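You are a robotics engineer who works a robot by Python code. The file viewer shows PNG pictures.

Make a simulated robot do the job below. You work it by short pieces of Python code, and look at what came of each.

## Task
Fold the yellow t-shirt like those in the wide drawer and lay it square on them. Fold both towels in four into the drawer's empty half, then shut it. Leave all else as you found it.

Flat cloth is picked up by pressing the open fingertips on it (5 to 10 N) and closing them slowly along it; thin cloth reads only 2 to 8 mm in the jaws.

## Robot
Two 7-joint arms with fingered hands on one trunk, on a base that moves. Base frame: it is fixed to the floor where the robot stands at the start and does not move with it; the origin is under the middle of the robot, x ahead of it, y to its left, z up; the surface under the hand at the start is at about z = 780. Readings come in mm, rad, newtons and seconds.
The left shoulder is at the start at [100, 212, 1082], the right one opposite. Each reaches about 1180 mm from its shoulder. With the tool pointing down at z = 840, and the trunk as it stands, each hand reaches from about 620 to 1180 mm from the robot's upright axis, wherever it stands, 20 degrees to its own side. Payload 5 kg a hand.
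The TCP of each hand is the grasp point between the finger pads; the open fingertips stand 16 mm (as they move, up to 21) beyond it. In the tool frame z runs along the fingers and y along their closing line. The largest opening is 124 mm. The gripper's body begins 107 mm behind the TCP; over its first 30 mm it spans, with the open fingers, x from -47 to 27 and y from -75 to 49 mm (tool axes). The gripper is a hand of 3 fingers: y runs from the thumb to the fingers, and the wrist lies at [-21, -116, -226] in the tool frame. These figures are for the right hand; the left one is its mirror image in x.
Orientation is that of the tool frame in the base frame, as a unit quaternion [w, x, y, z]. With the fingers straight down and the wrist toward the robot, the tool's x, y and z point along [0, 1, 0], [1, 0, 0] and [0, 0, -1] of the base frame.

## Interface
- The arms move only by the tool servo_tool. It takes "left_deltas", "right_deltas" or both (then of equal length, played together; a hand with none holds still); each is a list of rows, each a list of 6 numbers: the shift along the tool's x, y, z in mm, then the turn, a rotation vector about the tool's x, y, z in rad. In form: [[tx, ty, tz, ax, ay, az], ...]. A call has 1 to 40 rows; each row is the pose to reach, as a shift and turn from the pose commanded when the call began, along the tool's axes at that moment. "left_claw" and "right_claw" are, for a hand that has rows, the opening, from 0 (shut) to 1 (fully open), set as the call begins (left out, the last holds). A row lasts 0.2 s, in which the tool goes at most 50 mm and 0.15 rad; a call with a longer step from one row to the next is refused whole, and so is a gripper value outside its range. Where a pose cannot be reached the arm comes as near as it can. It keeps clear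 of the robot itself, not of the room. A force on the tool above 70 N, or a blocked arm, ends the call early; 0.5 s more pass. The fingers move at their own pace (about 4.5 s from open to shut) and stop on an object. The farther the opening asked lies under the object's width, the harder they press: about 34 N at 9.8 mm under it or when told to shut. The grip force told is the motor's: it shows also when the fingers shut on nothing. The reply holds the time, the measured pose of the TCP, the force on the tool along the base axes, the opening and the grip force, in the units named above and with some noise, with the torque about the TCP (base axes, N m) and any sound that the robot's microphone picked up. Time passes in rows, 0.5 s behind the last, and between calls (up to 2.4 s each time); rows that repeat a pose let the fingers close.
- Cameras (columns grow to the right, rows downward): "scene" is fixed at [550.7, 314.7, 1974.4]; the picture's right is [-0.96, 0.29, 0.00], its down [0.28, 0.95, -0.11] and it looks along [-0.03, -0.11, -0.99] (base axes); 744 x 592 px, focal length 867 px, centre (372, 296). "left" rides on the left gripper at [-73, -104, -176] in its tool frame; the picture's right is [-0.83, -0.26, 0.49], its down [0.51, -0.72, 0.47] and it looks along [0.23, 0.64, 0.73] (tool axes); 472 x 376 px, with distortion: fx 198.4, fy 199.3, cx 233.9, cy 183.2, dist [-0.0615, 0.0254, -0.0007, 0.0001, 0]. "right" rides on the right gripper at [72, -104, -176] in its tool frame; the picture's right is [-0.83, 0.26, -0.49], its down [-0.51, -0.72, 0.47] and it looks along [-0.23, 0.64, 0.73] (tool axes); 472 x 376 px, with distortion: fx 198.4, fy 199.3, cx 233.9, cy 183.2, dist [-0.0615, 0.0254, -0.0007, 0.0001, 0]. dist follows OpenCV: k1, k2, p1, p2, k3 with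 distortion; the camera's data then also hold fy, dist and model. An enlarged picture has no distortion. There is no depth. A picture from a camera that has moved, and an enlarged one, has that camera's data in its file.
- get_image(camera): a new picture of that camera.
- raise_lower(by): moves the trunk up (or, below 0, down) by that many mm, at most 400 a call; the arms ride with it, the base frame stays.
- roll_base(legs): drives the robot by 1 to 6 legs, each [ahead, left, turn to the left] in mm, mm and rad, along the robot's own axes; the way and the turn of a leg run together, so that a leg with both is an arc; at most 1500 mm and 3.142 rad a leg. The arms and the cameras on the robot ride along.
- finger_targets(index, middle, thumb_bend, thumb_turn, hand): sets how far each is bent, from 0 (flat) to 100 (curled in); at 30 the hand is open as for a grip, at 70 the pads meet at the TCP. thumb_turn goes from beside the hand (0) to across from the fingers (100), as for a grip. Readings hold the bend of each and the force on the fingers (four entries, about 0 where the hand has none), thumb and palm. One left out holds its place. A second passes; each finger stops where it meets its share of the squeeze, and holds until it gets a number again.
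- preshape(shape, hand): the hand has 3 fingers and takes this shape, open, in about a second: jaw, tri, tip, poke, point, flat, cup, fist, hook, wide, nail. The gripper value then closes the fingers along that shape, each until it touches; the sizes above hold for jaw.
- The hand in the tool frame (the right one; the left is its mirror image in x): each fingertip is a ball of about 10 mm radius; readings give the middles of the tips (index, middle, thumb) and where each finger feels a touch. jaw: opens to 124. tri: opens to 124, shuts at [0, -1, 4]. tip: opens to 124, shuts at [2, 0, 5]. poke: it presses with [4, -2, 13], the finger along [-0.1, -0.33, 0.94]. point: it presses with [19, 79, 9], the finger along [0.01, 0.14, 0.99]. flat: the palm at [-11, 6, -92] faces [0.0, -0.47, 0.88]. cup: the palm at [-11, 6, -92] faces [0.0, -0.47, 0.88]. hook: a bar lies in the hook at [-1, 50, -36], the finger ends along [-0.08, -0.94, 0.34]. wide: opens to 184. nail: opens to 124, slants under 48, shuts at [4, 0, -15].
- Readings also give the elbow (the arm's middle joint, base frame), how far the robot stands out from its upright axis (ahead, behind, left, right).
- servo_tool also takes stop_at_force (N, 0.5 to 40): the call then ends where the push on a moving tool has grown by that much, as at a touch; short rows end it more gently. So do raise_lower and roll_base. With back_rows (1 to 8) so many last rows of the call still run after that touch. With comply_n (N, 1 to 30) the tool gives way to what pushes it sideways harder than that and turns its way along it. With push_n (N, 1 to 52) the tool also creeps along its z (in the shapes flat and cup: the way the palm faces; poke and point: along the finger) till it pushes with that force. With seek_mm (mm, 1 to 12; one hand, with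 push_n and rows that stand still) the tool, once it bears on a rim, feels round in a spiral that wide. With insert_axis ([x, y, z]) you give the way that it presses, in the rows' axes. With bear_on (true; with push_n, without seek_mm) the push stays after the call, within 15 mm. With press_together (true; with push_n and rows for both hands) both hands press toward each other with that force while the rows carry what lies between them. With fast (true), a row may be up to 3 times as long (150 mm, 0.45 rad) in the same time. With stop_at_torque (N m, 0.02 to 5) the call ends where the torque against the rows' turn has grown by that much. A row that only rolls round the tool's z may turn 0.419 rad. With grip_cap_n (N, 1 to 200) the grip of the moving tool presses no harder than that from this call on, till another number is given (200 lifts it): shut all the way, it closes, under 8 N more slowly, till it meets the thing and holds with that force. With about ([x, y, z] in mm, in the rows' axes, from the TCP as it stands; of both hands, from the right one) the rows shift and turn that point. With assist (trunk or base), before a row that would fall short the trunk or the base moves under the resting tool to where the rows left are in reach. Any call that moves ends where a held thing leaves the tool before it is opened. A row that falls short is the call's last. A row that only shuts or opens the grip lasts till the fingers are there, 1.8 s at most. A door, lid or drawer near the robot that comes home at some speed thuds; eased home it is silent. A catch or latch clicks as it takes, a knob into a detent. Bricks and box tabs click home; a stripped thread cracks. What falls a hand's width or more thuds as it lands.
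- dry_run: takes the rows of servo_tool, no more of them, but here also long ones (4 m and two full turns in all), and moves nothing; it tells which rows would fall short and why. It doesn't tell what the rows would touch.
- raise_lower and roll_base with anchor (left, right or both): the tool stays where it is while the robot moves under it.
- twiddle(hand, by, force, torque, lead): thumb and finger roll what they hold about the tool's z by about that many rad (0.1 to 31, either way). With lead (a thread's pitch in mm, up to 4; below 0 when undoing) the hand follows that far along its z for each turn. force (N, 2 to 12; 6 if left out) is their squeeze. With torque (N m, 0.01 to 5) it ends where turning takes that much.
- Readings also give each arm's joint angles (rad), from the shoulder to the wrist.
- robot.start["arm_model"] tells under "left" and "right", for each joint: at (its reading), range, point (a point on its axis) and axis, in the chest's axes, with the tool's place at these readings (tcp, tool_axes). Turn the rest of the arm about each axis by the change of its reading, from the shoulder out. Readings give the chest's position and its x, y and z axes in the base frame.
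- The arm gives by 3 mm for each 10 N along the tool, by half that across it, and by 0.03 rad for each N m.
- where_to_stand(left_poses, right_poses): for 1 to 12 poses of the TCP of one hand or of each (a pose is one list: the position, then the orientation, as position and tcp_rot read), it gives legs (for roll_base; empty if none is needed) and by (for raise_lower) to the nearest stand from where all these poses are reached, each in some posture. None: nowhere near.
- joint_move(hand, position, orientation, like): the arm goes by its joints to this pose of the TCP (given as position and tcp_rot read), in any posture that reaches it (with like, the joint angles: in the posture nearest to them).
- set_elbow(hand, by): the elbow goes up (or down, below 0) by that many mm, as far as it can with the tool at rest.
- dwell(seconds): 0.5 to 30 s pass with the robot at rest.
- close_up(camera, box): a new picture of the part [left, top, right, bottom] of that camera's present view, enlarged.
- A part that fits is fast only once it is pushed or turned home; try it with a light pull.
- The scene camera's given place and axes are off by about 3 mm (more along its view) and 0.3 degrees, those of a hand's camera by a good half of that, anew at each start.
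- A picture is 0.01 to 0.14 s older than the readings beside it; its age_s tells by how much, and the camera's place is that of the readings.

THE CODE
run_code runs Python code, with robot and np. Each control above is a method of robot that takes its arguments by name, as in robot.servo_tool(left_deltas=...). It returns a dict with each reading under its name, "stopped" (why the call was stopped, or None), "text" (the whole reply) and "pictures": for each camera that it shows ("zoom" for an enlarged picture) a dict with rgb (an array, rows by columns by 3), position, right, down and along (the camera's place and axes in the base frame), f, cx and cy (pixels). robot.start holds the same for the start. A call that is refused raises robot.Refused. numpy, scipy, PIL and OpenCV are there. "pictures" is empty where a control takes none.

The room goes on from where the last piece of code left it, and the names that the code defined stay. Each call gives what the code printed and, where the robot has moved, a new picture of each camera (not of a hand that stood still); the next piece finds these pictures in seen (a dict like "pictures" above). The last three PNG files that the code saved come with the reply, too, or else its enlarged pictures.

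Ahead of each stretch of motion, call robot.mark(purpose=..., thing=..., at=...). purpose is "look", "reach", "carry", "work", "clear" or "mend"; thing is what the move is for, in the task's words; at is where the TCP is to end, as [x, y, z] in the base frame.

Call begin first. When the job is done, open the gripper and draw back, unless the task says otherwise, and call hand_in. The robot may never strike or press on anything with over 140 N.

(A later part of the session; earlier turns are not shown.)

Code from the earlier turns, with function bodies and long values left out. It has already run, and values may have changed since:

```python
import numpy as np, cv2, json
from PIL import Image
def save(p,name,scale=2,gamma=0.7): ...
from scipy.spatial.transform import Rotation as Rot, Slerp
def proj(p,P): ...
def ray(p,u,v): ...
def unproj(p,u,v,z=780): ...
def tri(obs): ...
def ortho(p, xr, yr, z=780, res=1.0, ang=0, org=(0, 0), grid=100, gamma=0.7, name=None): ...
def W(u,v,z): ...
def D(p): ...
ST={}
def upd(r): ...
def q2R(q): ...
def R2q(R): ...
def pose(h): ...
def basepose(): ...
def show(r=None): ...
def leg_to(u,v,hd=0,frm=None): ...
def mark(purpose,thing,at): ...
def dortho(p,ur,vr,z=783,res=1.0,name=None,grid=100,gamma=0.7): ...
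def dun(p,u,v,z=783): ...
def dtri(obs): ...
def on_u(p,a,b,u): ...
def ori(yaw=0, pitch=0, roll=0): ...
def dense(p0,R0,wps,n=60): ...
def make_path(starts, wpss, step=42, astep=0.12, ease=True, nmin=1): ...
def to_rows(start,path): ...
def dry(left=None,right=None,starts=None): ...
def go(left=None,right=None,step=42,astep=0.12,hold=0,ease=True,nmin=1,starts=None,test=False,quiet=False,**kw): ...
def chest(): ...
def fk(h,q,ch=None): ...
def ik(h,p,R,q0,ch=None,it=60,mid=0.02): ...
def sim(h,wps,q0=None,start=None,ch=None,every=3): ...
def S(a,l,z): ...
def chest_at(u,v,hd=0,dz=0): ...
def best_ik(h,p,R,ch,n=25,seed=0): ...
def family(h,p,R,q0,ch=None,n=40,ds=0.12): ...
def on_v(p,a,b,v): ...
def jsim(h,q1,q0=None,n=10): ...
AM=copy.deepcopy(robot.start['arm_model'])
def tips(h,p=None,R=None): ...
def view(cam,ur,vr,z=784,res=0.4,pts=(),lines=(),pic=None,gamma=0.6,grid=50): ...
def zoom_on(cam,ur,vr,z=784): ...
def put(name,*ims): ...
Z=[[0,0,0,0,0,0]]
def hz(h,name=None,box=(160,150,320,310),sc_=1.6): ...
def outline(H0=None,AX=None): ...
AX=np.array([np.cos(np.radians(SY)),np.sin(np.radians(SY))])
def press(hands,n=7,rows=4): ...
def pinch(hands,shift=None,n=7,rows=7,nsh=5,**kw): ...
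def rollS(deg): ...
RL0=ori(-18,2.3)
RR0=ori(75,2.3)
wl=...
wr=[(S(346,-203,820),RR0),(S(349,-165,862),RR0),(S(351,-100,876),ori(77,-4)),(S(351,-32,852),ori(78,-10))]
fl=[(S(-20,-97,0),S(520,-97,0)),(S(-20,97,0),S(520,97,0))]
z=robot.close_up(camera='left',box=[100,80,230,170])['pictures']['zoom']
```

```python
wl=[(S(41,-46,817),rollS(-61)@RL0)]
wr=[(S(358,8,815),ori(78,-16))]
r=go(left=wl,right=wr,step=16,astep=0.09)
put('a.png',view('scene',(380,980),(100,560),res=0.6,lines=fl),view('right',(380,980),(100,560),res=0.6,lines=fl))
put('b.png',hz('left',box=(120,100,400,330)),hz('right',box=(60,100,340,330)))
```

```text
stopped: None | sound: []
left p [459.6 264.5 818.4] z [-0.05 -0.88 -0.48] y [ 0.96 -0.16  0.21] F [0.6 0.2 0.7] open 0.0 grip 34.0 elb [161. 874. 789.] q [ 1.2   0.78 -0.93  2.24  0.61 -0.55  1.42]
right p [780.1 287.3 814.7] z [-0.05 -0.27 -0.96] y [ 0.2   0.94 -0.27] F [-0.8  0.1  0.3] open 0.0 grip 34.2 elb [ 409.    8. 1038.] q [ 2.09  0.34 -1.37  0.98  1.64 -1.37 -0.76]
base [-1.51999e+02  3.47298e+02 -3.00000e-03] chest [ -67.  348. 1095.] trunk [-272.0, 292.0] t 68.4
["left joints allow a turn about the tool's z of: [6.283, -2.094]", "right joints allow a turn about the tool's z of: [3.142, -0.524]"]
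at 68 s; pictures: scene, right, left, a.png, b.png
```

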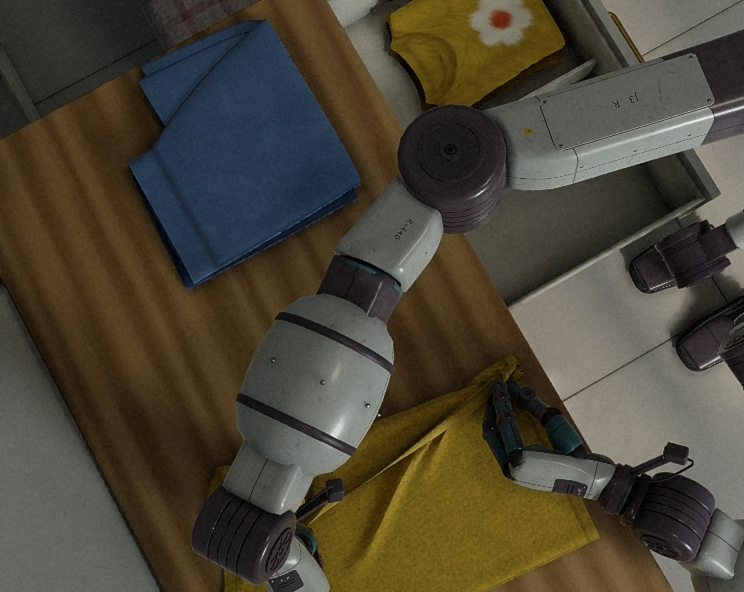

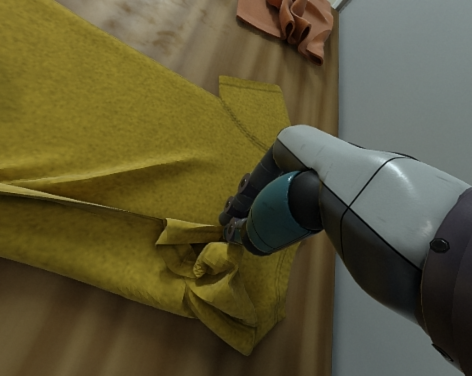

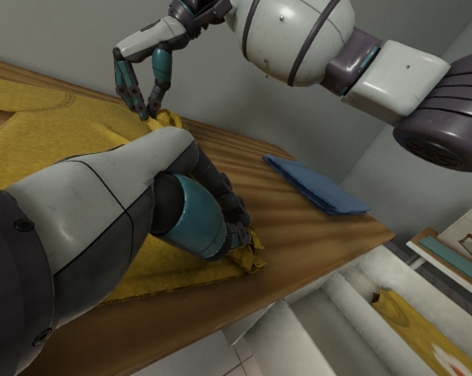

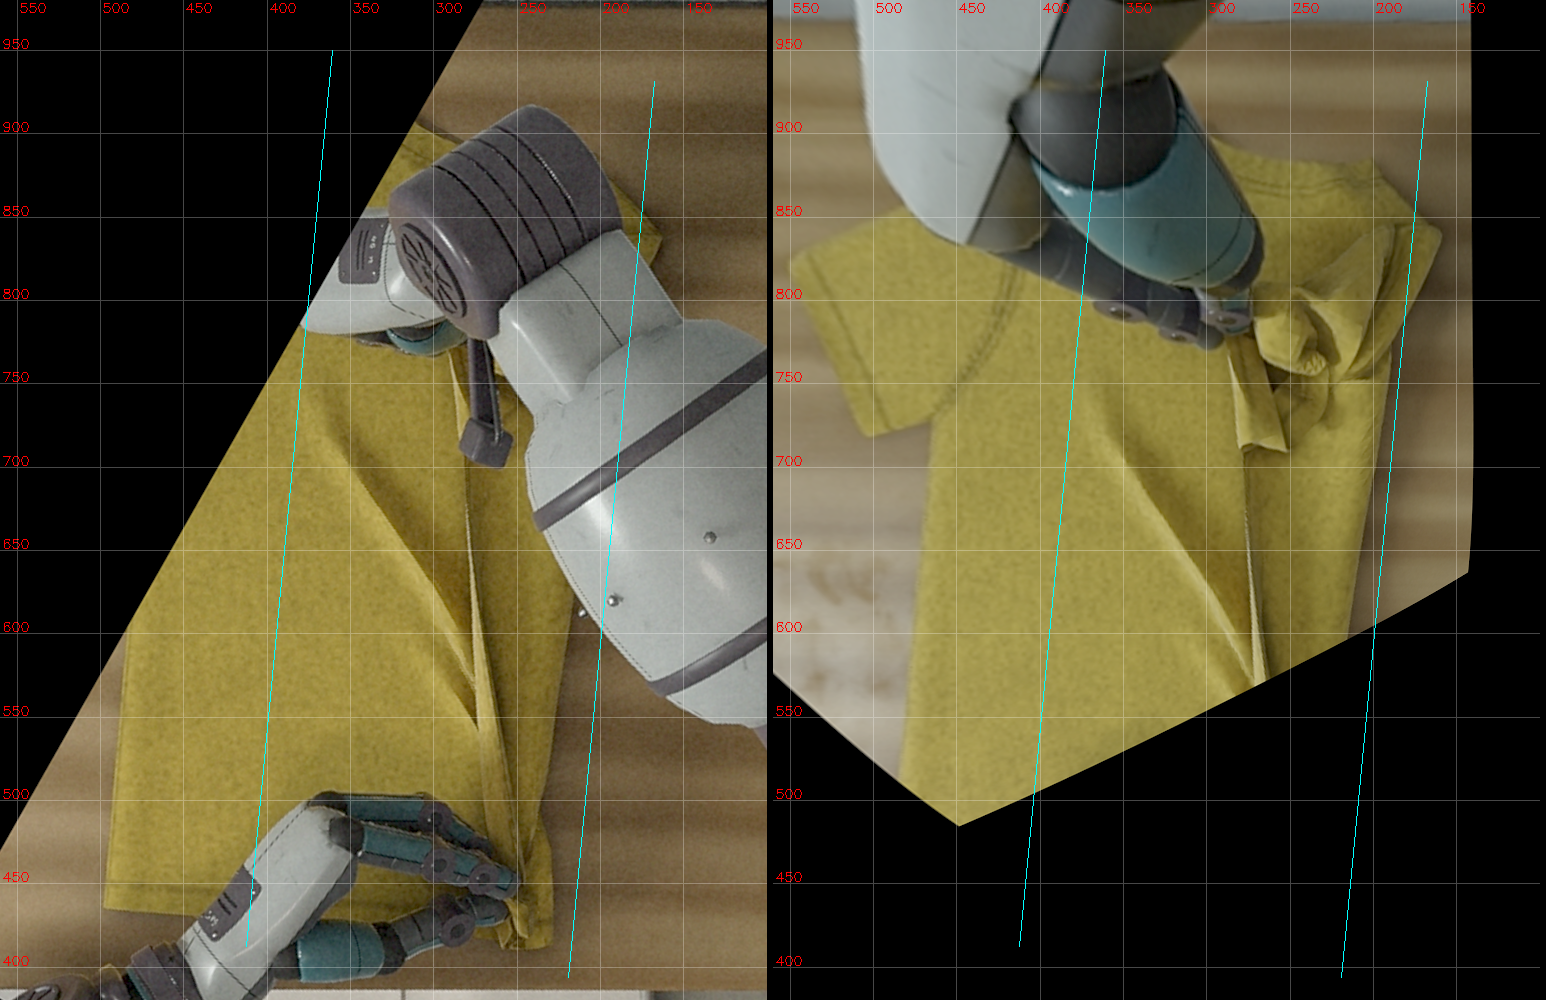

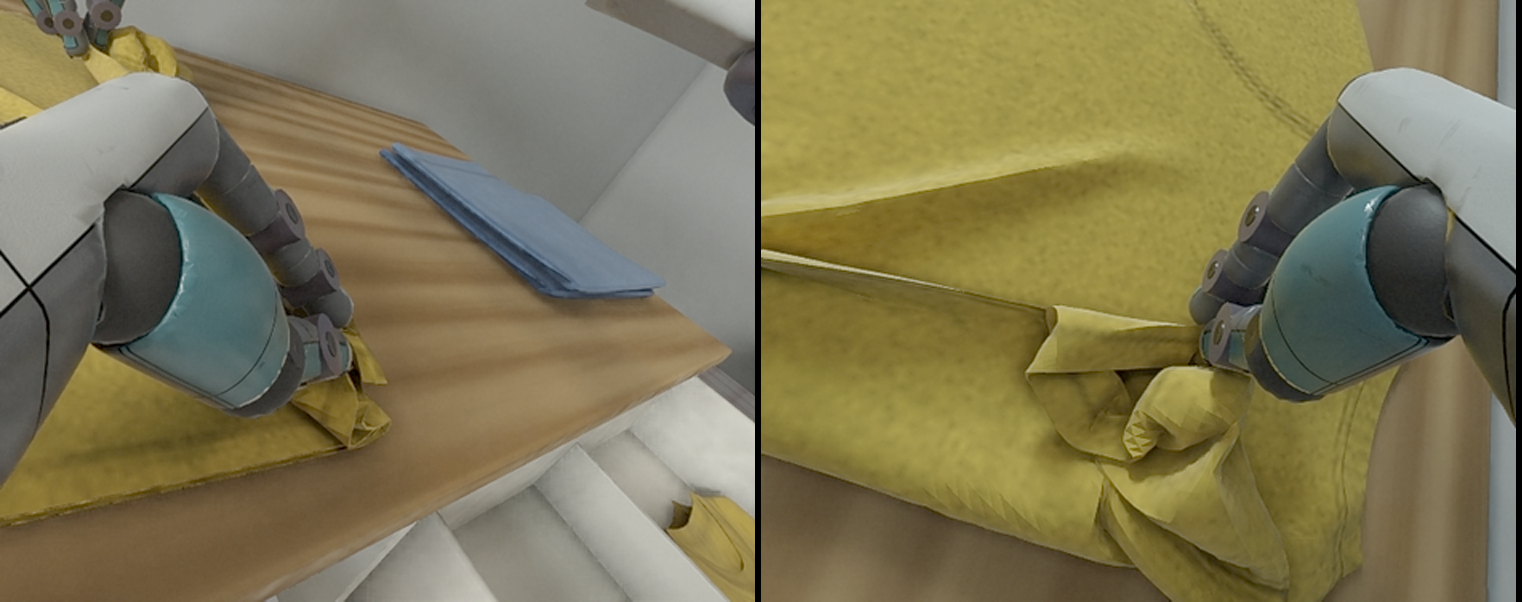

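```python
mark('clear','yellow t-shirt',S(358,20,900))
r=upd(robot.servo_tool(left_deltas=Z*7,right_deltas=Z*7,left_claw=36/124,right_claw=36/124)); print(ST['left_opening'],ST['right_opening'])
pl,Rl=pose('left'); pr,Rr=pose('right')
wl=[(pl+[0,18,25],Rl),(pl+[10,120,100],rollS(-20)@RL0)]
wr=[(pr+[0,6,30],Rr),(pr+[-20,-60,110],ori(70,0))]
r=go(left=wl,right=wr,step=30)
put('a.png',view('scene',(380,980),(100,560),res=0.6,lines=fl),view('right',(380,980),(100,560),res=0.6,lines=fl))
put('b.png',hz('left',box=(120,100,400,330)),hz('right',box=(60,100,340,330)))
```

```text
35.6 36.0
stopped: None | sound: []
left p [469.  384.7 917.5] z [ 0.01 -0.35 -0.93] y [ 0.95 -0.28  0.11] F [-0.2  0.   0.1] open 35.5 grip 0.1 elb [246. 919. 969.] q [ 1.78  0.91 -1.02  2.36  1.   -1.26  1.18]
right p [760.1 226.3 924.9] z [-0. -0. -1.] y [ 0.34  0.94 -0.  ] F [0.  0.1 0.2] open 36.0 grip 0.0 elb [ 365. -101. 1054.] q [ 2.11  0.59 -1.23  1.22  1.77 -1.28 -0.64]
base [-1.51999e+02  3.47298e+02 -3.00000e-03] chest [ -67.  348. 1095.] trunk [-272.0, 292.0] t 73.4
["left joints allow a turn about the tool's z of: [4.014, -1.745]", "right joints allow a turn about the tool's z of: [3.665, -1.222]"]
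at 73 s; pictures: scene, right, left, a.png, b.png
```

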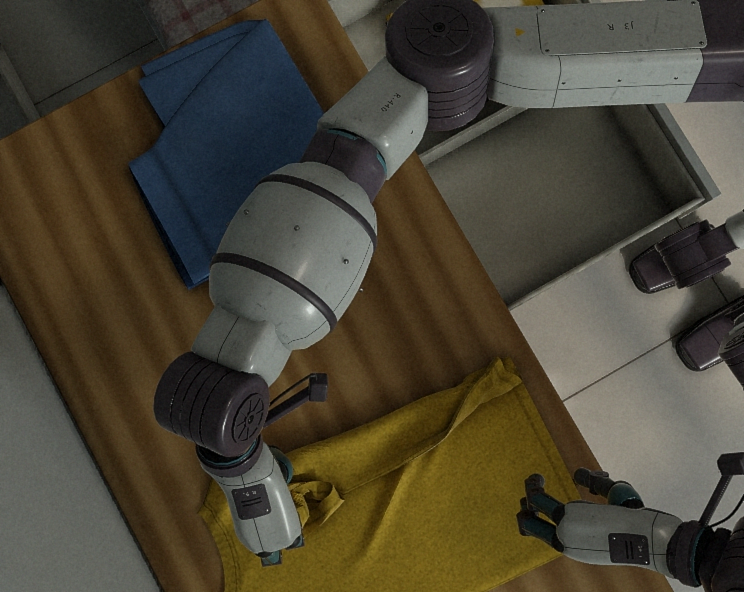

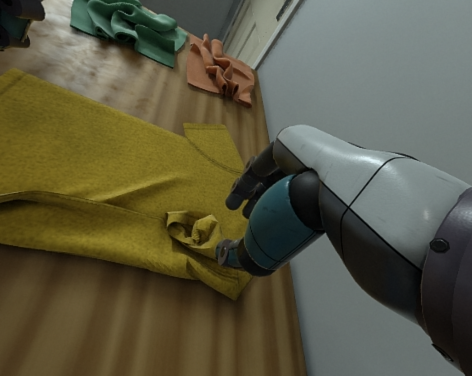

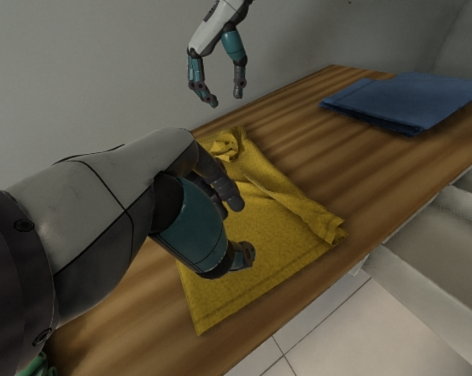

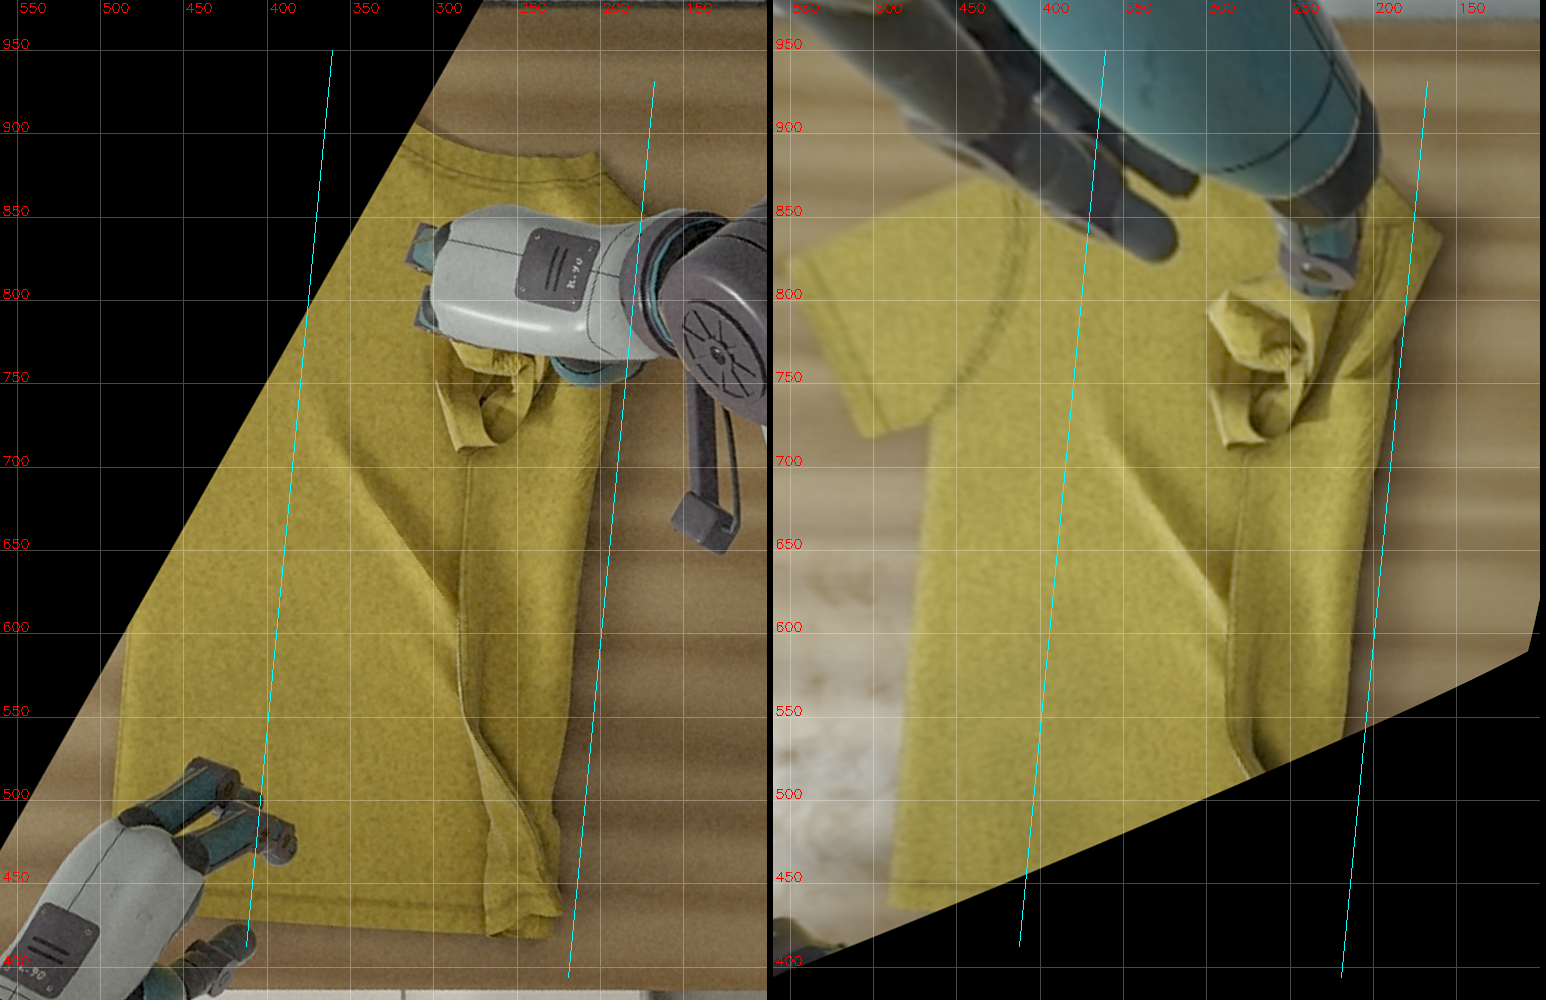

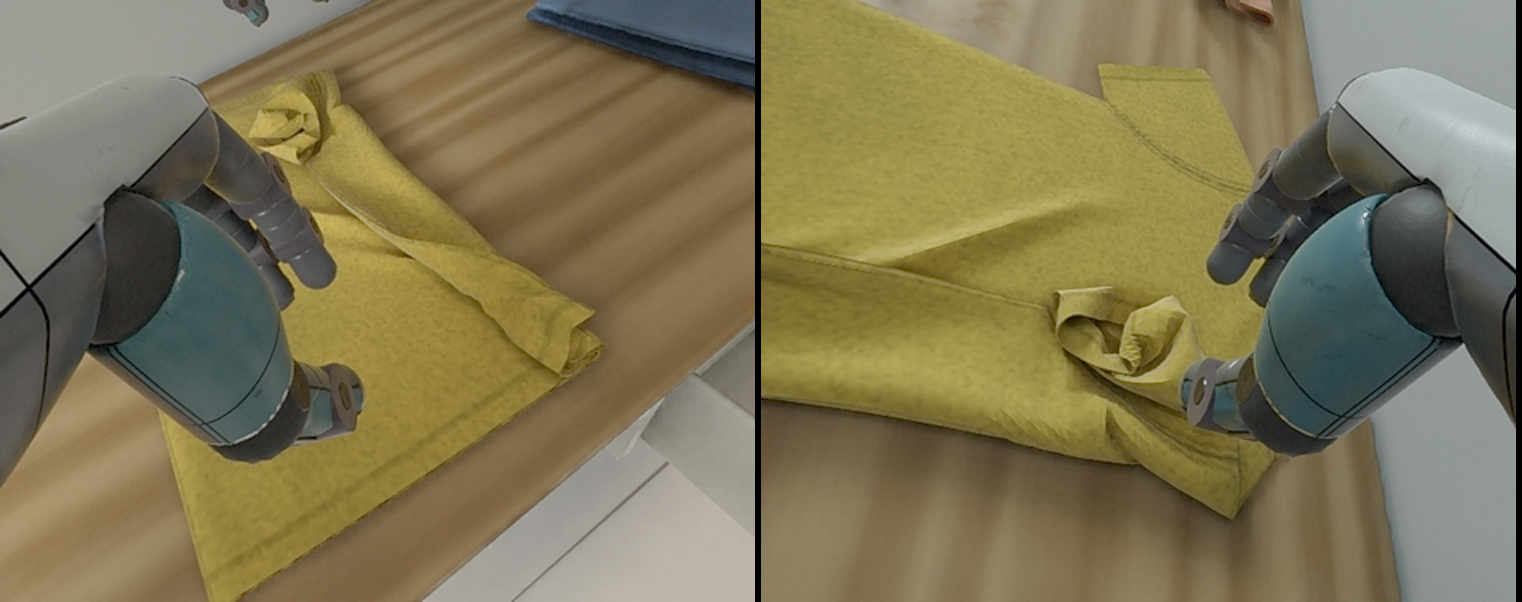

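```python
def zoom(cam,box,name,sc_=2.5,g=0.6):
    z=robot.close_up(camera=cam,box=list(box))['pictures']['zoom']; save(z,name,sc_,g); return z
ZA=zoom('right',[150,190,270,310],'a.png',3)
ZB=zoom('left',[270,180,360,260],'b.png',2.5)
ZC=zoom('scene',[430,340,550,440],'c.png',1.5)
```

```text
at 73 s; pictures: a.png, b.png, c.png
```

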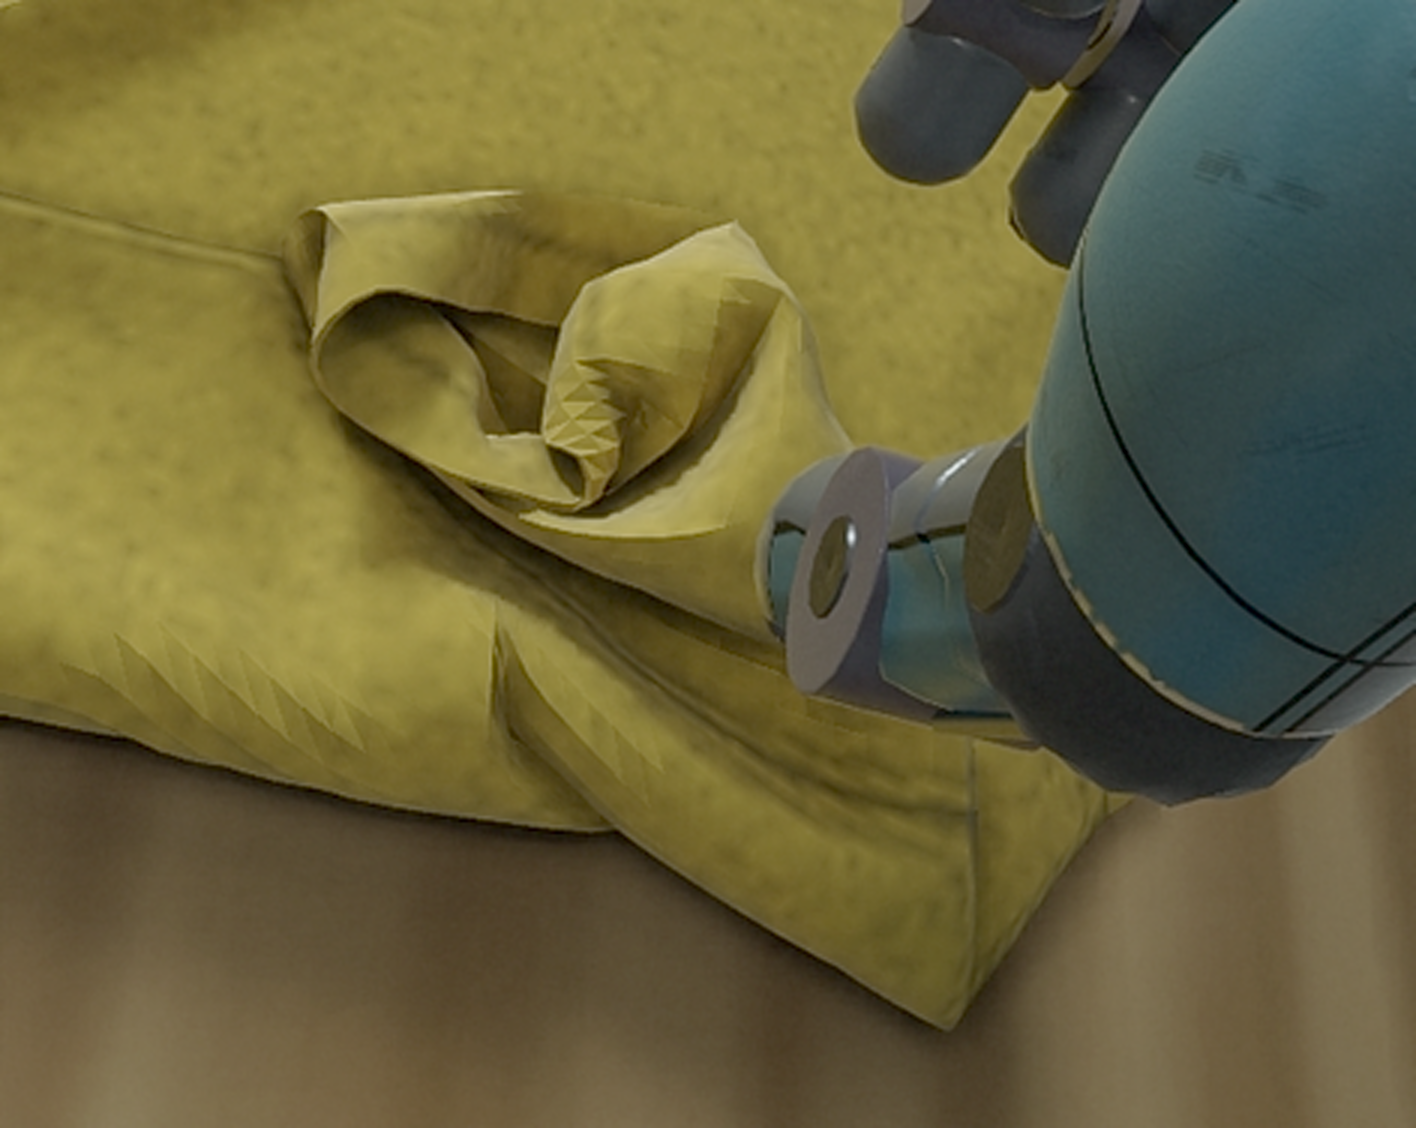

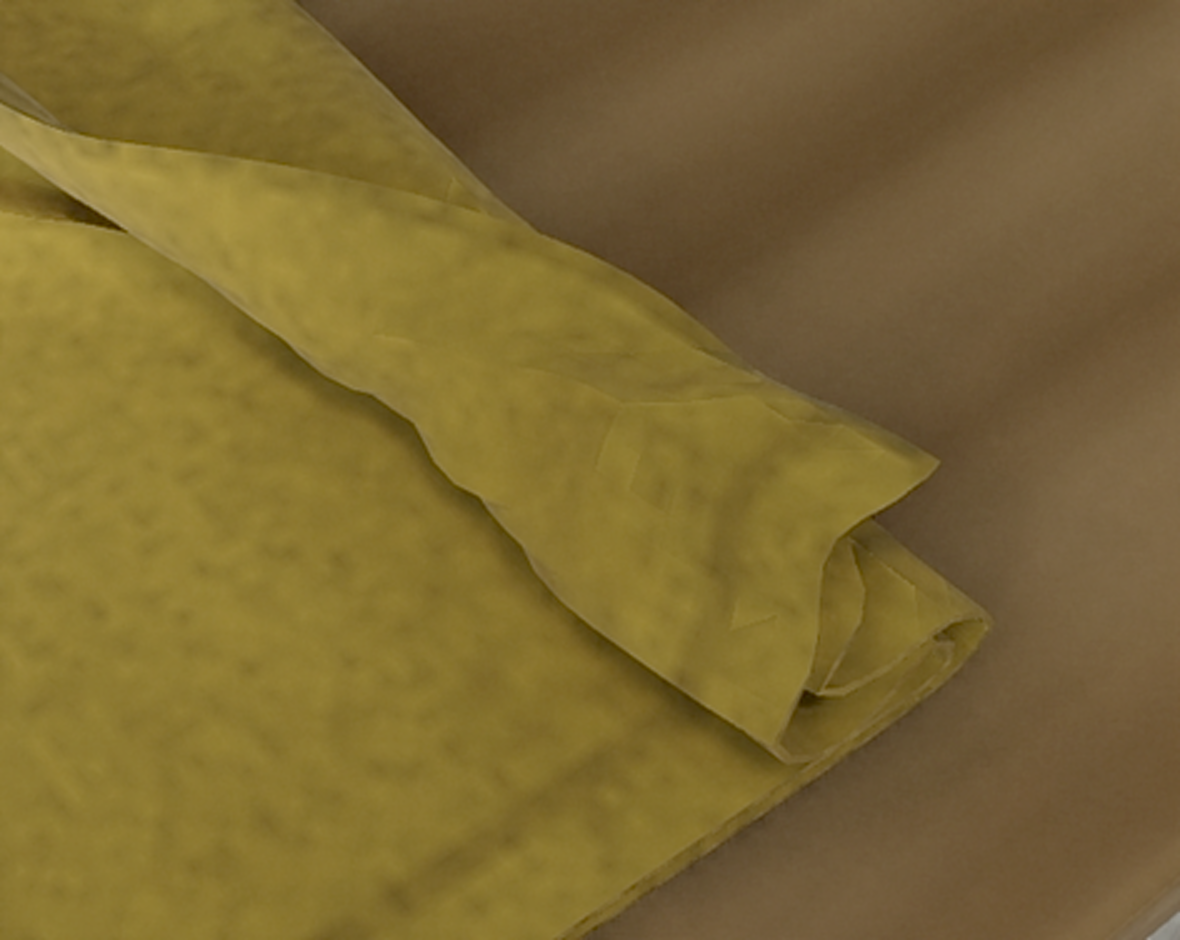

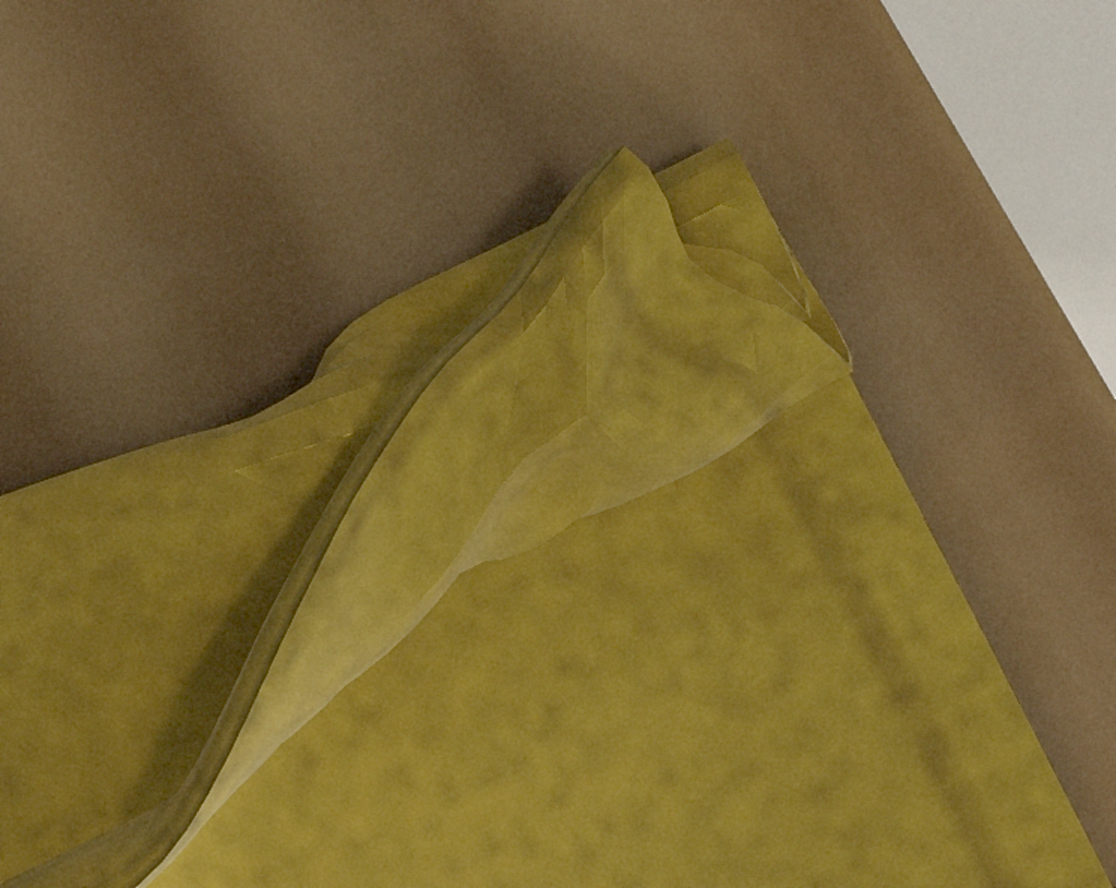

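```python
print('corner',dtri([(ZC,624/1.5,148/1.5),(ZB,938/2.5,462/2.5)]))
print('fold1',dtri([(ZC,732/1.5,142/1.5),(ZB,990/2.5,620/2.5)]))
print('fold2',dtri([(ZC,852/1.5,368/1.5),(ZB,795/2.5,762/2.5)]))
def curve3d(pa,ptsa,pb,ptsb):
    # points of a matched to polyline in b along the epipolar line
    B=np.array(ptsb,float); t=np.linspace(0,len(B)-1,400); Bd=np.stack([np.interp(t,np.arange(len(B)),B[:,k]) for k in(0,1)],1); out=[]
    for u,v in ptsa:
        d=ray(pa,u,v); zs=np.linspace(770,880,221); P=pa['position']+np.outer((zs-pa['position'][2])/d[2],d)
        uv=proj(pb,P); dd=np.linalg.norm(uv[:,None]-Bd[None],axis=2).min(1); k=np.nanargmin(dd); out.append((D(P[k]).round(0),round(dd[k],1)))
    return out
print(curve3d(ZC,np.array([(530,255),(430,370),(350,490),(270,650),(190,800)])/1.5,ZB,np.array([(938,462),(750,372),(640,285),(535,232),(380,190),(220,155),(70,130)])/2.5))
ZD=zoom('left',[195,125,250,170],'a.png',2.5)
ZE=zoom('scene',[270,460,360,540],'b.png',1.5)
```

```text
corner (array([436.9, 222.3, 811.5]), [array([-2. ,  4.1]), array([3.2, 0.6])])
fold1 (array([420.8, 230. , 801.2]), [array([-2.3,  4.5]), array([3.7, 0.9])])
fold2 (array([421.7, 267.2, 805.6]), [array([ 0.9, -2. ]), array([-2.2, -0.4])])
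[(array([457., 229., 812.]), np.float64(0.6)), (array([479., 236., 821.]), np.float64(0.4)), (array([499., 245., 823.]), np.float64(0.4)), (array([521., 259., 825.]), np.float64(0.5)), (array([543., 273., 823.]), np.float64(0.3))]
at 73 s; pictures: a.png, b.png
```

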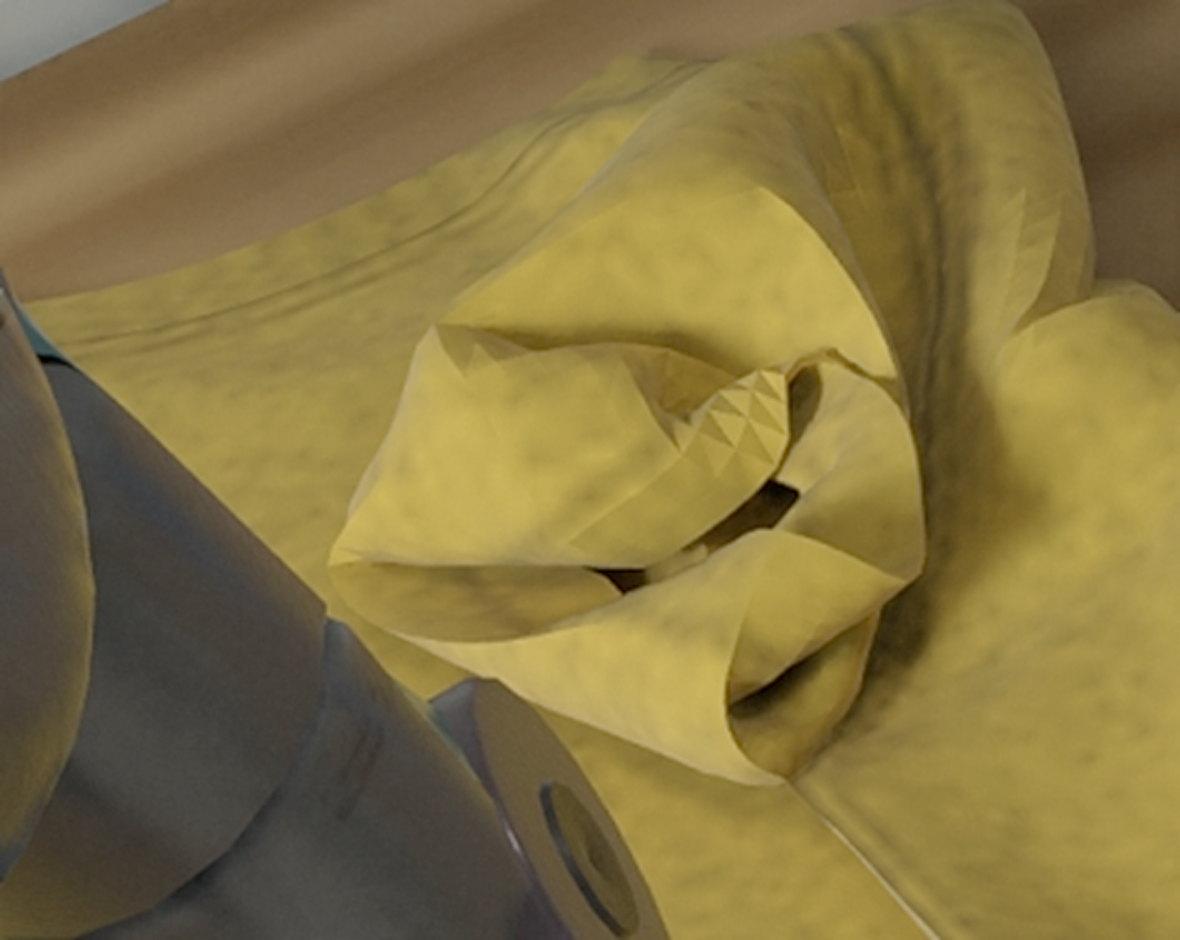

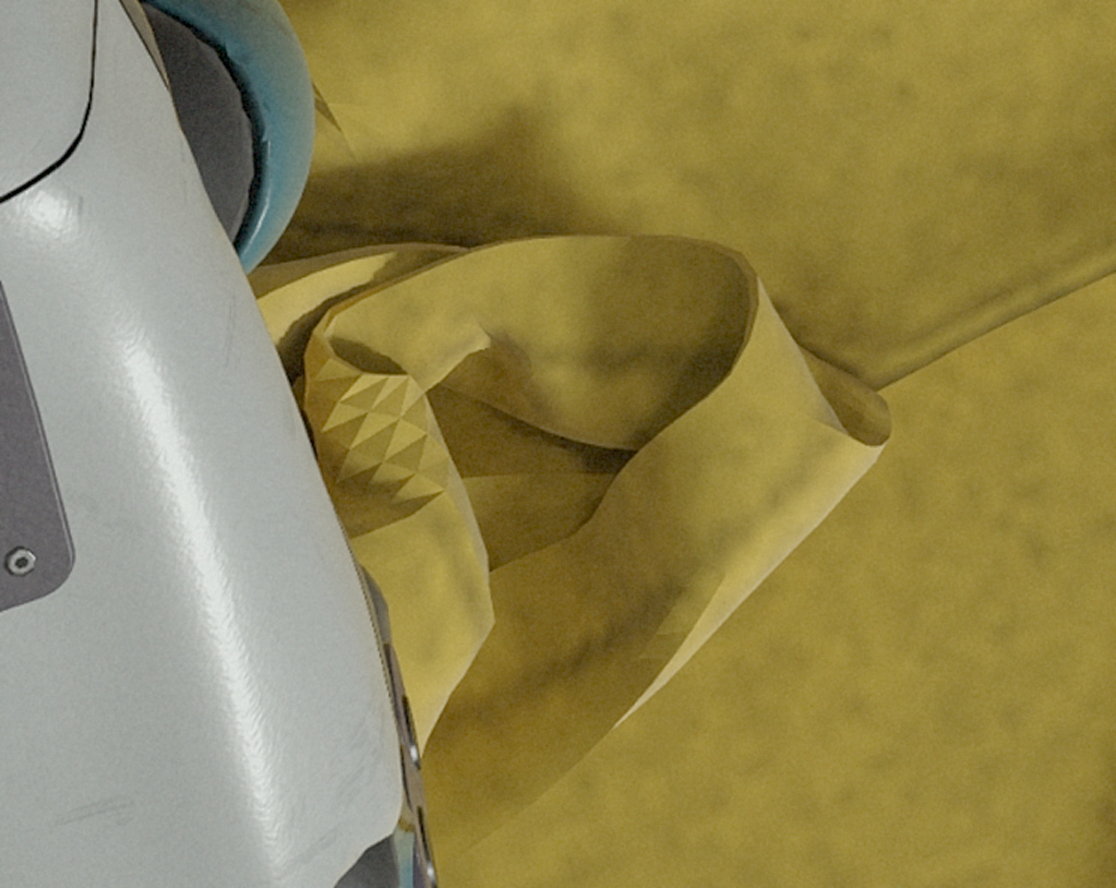

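```python
print('tip',dtri([(ZA,590/3,500/3),(ZD,805/2.5,360/2.5),(ZE,322/1.5,330/1.5)]))
print('knob',dtri([(ZA,590/3,410/3),(ZD,745/2.5,420/2.5),(ZE,385/1.5,425/1.5)]))
print('lump',dtri([(ZA,735/3,222/3),(ZD,332/2.5,560/2.5)]))
print('lump2',dtri([(ZA,785/3,295/3),(ZD,437/2.5,325/2.5)]))
print('cuff low',dtri([(ZA,315/3,350/3),(ZD,915/2.5,578/2.5),(ZE,755/1.5,275/1.5)]))
print('armpit',dtri([(ZA,290/3,262/3),(ZD,788/2.5,780/2.5),(ZE,880/1.5,385/1.5)]))
```

```text
tip (array([760.1, 238.6, 809.2]), [array([ 1.9, -8.4]), array([10.6,  2.5]), array([-12.1,  -2.1])])
knob (array([758.4, 251.8, 808.3]), [array([-0.2, -4.2]), array([2.2, 1.6]), array([-9.4, -5.1])])
lump (array([793.2, 297.7, 793.1]), [array([ 3.2, -3.1]), array([7.6, 2.9])])
lump2 (array([792.8, 274.2, 817.6]), [array([ 3.5, -3.5]), array([8., 3.])])
cuff low (array([711.2, 256.1, 810.7]), [array([-0.2, -6.3]), array([-2. ,  3.4]), array([-14.1, -15.8])])
armpit (array([707.6, 277. , 794.7]), [array([-0.7, -7.5]), array([5.9, 3.7]), array([-18.8,  -5.3])])
at 73 s; pictures: none, as the robot has not moved
```

```python
def segs(h,p,R,q,ch=None):
    q,ep,er,pts=ik(h,p,R,q,ch); m=1 if h=='right' else -1
    S_=[(pts[1],pts[3],60),(pts[3],pts[5],75),(pts[5],p+R@[0,10,-95],55),(p+R@[0,10,-95],p+R@[0,0,-10],45),(p+R@[0,-60,-170],p+R@[72*m,-104,-176],22)]
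    return q,ep,pts,S_
def segdist(a,b,c,d):
    t=np.linspace(0,1,12)[:,None]; A=a+(b-a)*t; B=c+(d-c)*t
    return np.linalg.norm(A[:,None]-B[None],axis=2).min()
def sim2(left,right,step=42,astep=0.12,every=2,q=None,starts=None,ch=None):
    st=starts or {h:pose(h) for h in('left','right')}
    wp={h:(w if w is not None else None) for h,w in(('left',left),('right',right))}
    n=len(left or right)
    for h in wp:
        if wp[h] is None: wp[h]=[st[h]]*n
    path=make_path(st,wp,step,astep); q=dict(q) if q else {h:np.array(ST[h+'_joint angles']) for h in wp}
    for i in range(len(path['left'])):
        Sg={};info=''
        for h in wp:
            q[h],ep,pts,Sg[h]=segs(h,*path[h][i],q[h],ch); rg=np.array(AM[h]['range']); mg=np.minimum(q[h]-rg[:,0],rg[:,1]-q[h])-0.03
            info+=' %s err%.0f j%d:%.2f elb%s'%(h[0],ep,mg.argmin()+1,mg.min(),pts[3].round(0).astype(int))
        dm=min(segdist(a,b,c,d)-r1-r2 for a,b,r1 in Sg['left'] for c,d,r2 in Sg['right'])
        if i%every==0 or i==len(path['left'])-1 or dm<15: print(i,'gap %.0f'%dm,info)
    return q
RHs=ori(85,25)
def tcp_for_thumb(P,R,op=34): return np.array(P,float)-R@np.array([0,-(op/2+11),3])
hr=tcp_for_thumb((497,208,835),RHs)
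wl=[((520,420,920),ori(-22,0,-10)),((680,340,900),ori(-22,2)),((761,250,850),ori(-22,2.3))]
wr=[((660,110,925),ori(78,8)),((530,150,890),ori(85,20)),(hr,RHs)]
sim2(wl,wr); go(left=wl,right=wr,test=True)
```

```text
0 gap 232  l err0 j4:0.16 elb[243 923 973] r err0 j6:0.71 elb[ 354 -119 1046]
2 gap 248  l err0 j4:0.23 elb[248 922 986] r err0 j6:0.68 elb[ 307 -178 1025]
4 gap 222  l err0 j4:0.37 elb[281 895 996] r err0 j6:0.70 elb[ 249 -229 1002]
6 gap 170  l err0 j4:0.55 elb[327 843 997] r err0 j4:0.78 elb[ 203 -258  982]
8 gap 136  l err0 j6:0.65 elb[365 783 999] r err0 j4:0.67 elb[ 173 -271  963]
10 gap 90  l err0 j6:0.71 elb[392 721 992] r err0 j4:0.58 elb[ 166 -268  942]
12 gap 82  l err0 j2:0.71 elb[405 673 983] r err0 j4:0.54 elb[ 175 -254  918]
13 rows: every row is in reach
left fingertips at the last pose, as now bent (base frame): [[712.0, 401.0, 847.0], [715.0, 425.0, 847.0], [657.0, 418.0, 845.0]]
right fingertips at the last pose, as now bent (base frame): [[422.0, 365.0, 857.0], [446.0, 368.0, 858.0], [437.0, 315.0, 834.0]]
at 73 s; pictures: scene
```

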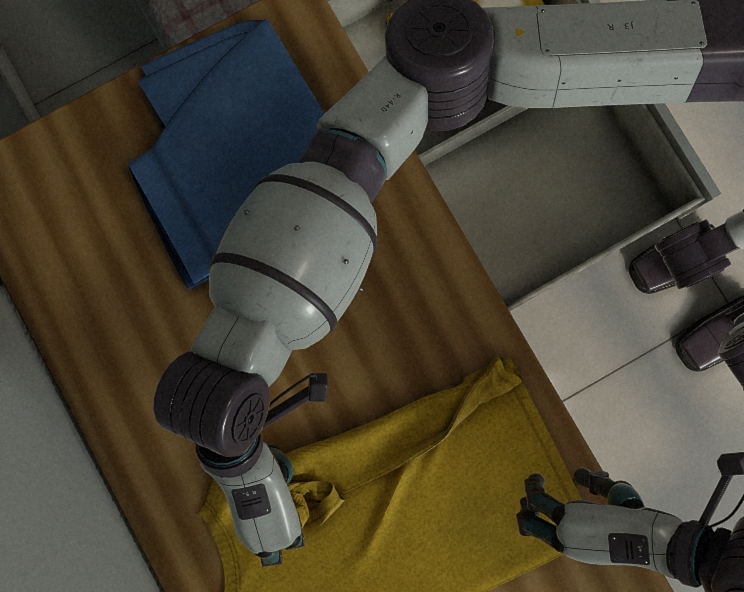

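```python
mark('mend','yellow t-shirt right sleeve and hem corner',(761,250,808))
r=go(left=wl,right=wr,left_claw=24/124,right_claw=34/124)
def overlay(cam,box,P3,name=None,sc_=2.2,g=0.6,rad=10):
    z=robot.close_up(camera=cam,box=list(box))['pictures']['zoom']
    im=cv2.resize((255*(z['rgb']/255.)**g).astype(np.uint8),None,fx=sc_,fy=sc_,interpolation=cv2.INTER_CUBIC)
    for P in P3:
        Pw=W(*P); uv=proj(z,Pw)*sc_; rr=rad*z['f']/((Pw-z['position'])@z['along'])*sc_
        if not np.isnan(uv).any(): cv2.circle(im,(int(uv[0]),int(uv[1])),int(abs(rr)),(255,0,0),1)
    if name: Image.fromarray(im).save(name)
    return z
ZA=overlay('left',(170,170,330,330),tips('left',np.array([761,250,808.])),'a.png')
ZB=overlay('right',(130,170,300,330),[(497,212,800),(490,245,800),(460,255,802)],'b.png')
```

```text
stopped: None | sound: []
left p [759.6 248.9 851. ] z [ 0.03 -0.01 -1.  ] y [ 0.92 -0.38  0.03] F [-0.3  0.6  0. ] open 22.2 grip 0.1 elb [405. 673. 990.] q [ 1.98  0.31 -1.25  1.42  0.9  -1.24  0.68]
right p [498.1 233.  850. ] z [ 0.04  0.42 -0.91] y [0.08 0.9  0.42] F [0.1 0.2 0.3] open 34.5 grip 0.1 elb [ 179. -267.  962.] q [ 1.65  1.07 -1.05  1.97  2.11 -0.88 -0.9 ]
base [-1.51999e+02  3.47298e+02 -3.00000e-03] chest [ -67.  348. 1095.] trunk [-272.0, 292.0] t 76.5
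["left joints allow a turn about the tool's z of: [1.745, -2.269]", "right joints allow a turn about the tool's z of: [3.142, -1.745]"]
at 76 s; pictures: scene, right, left, a.png, b.png
```

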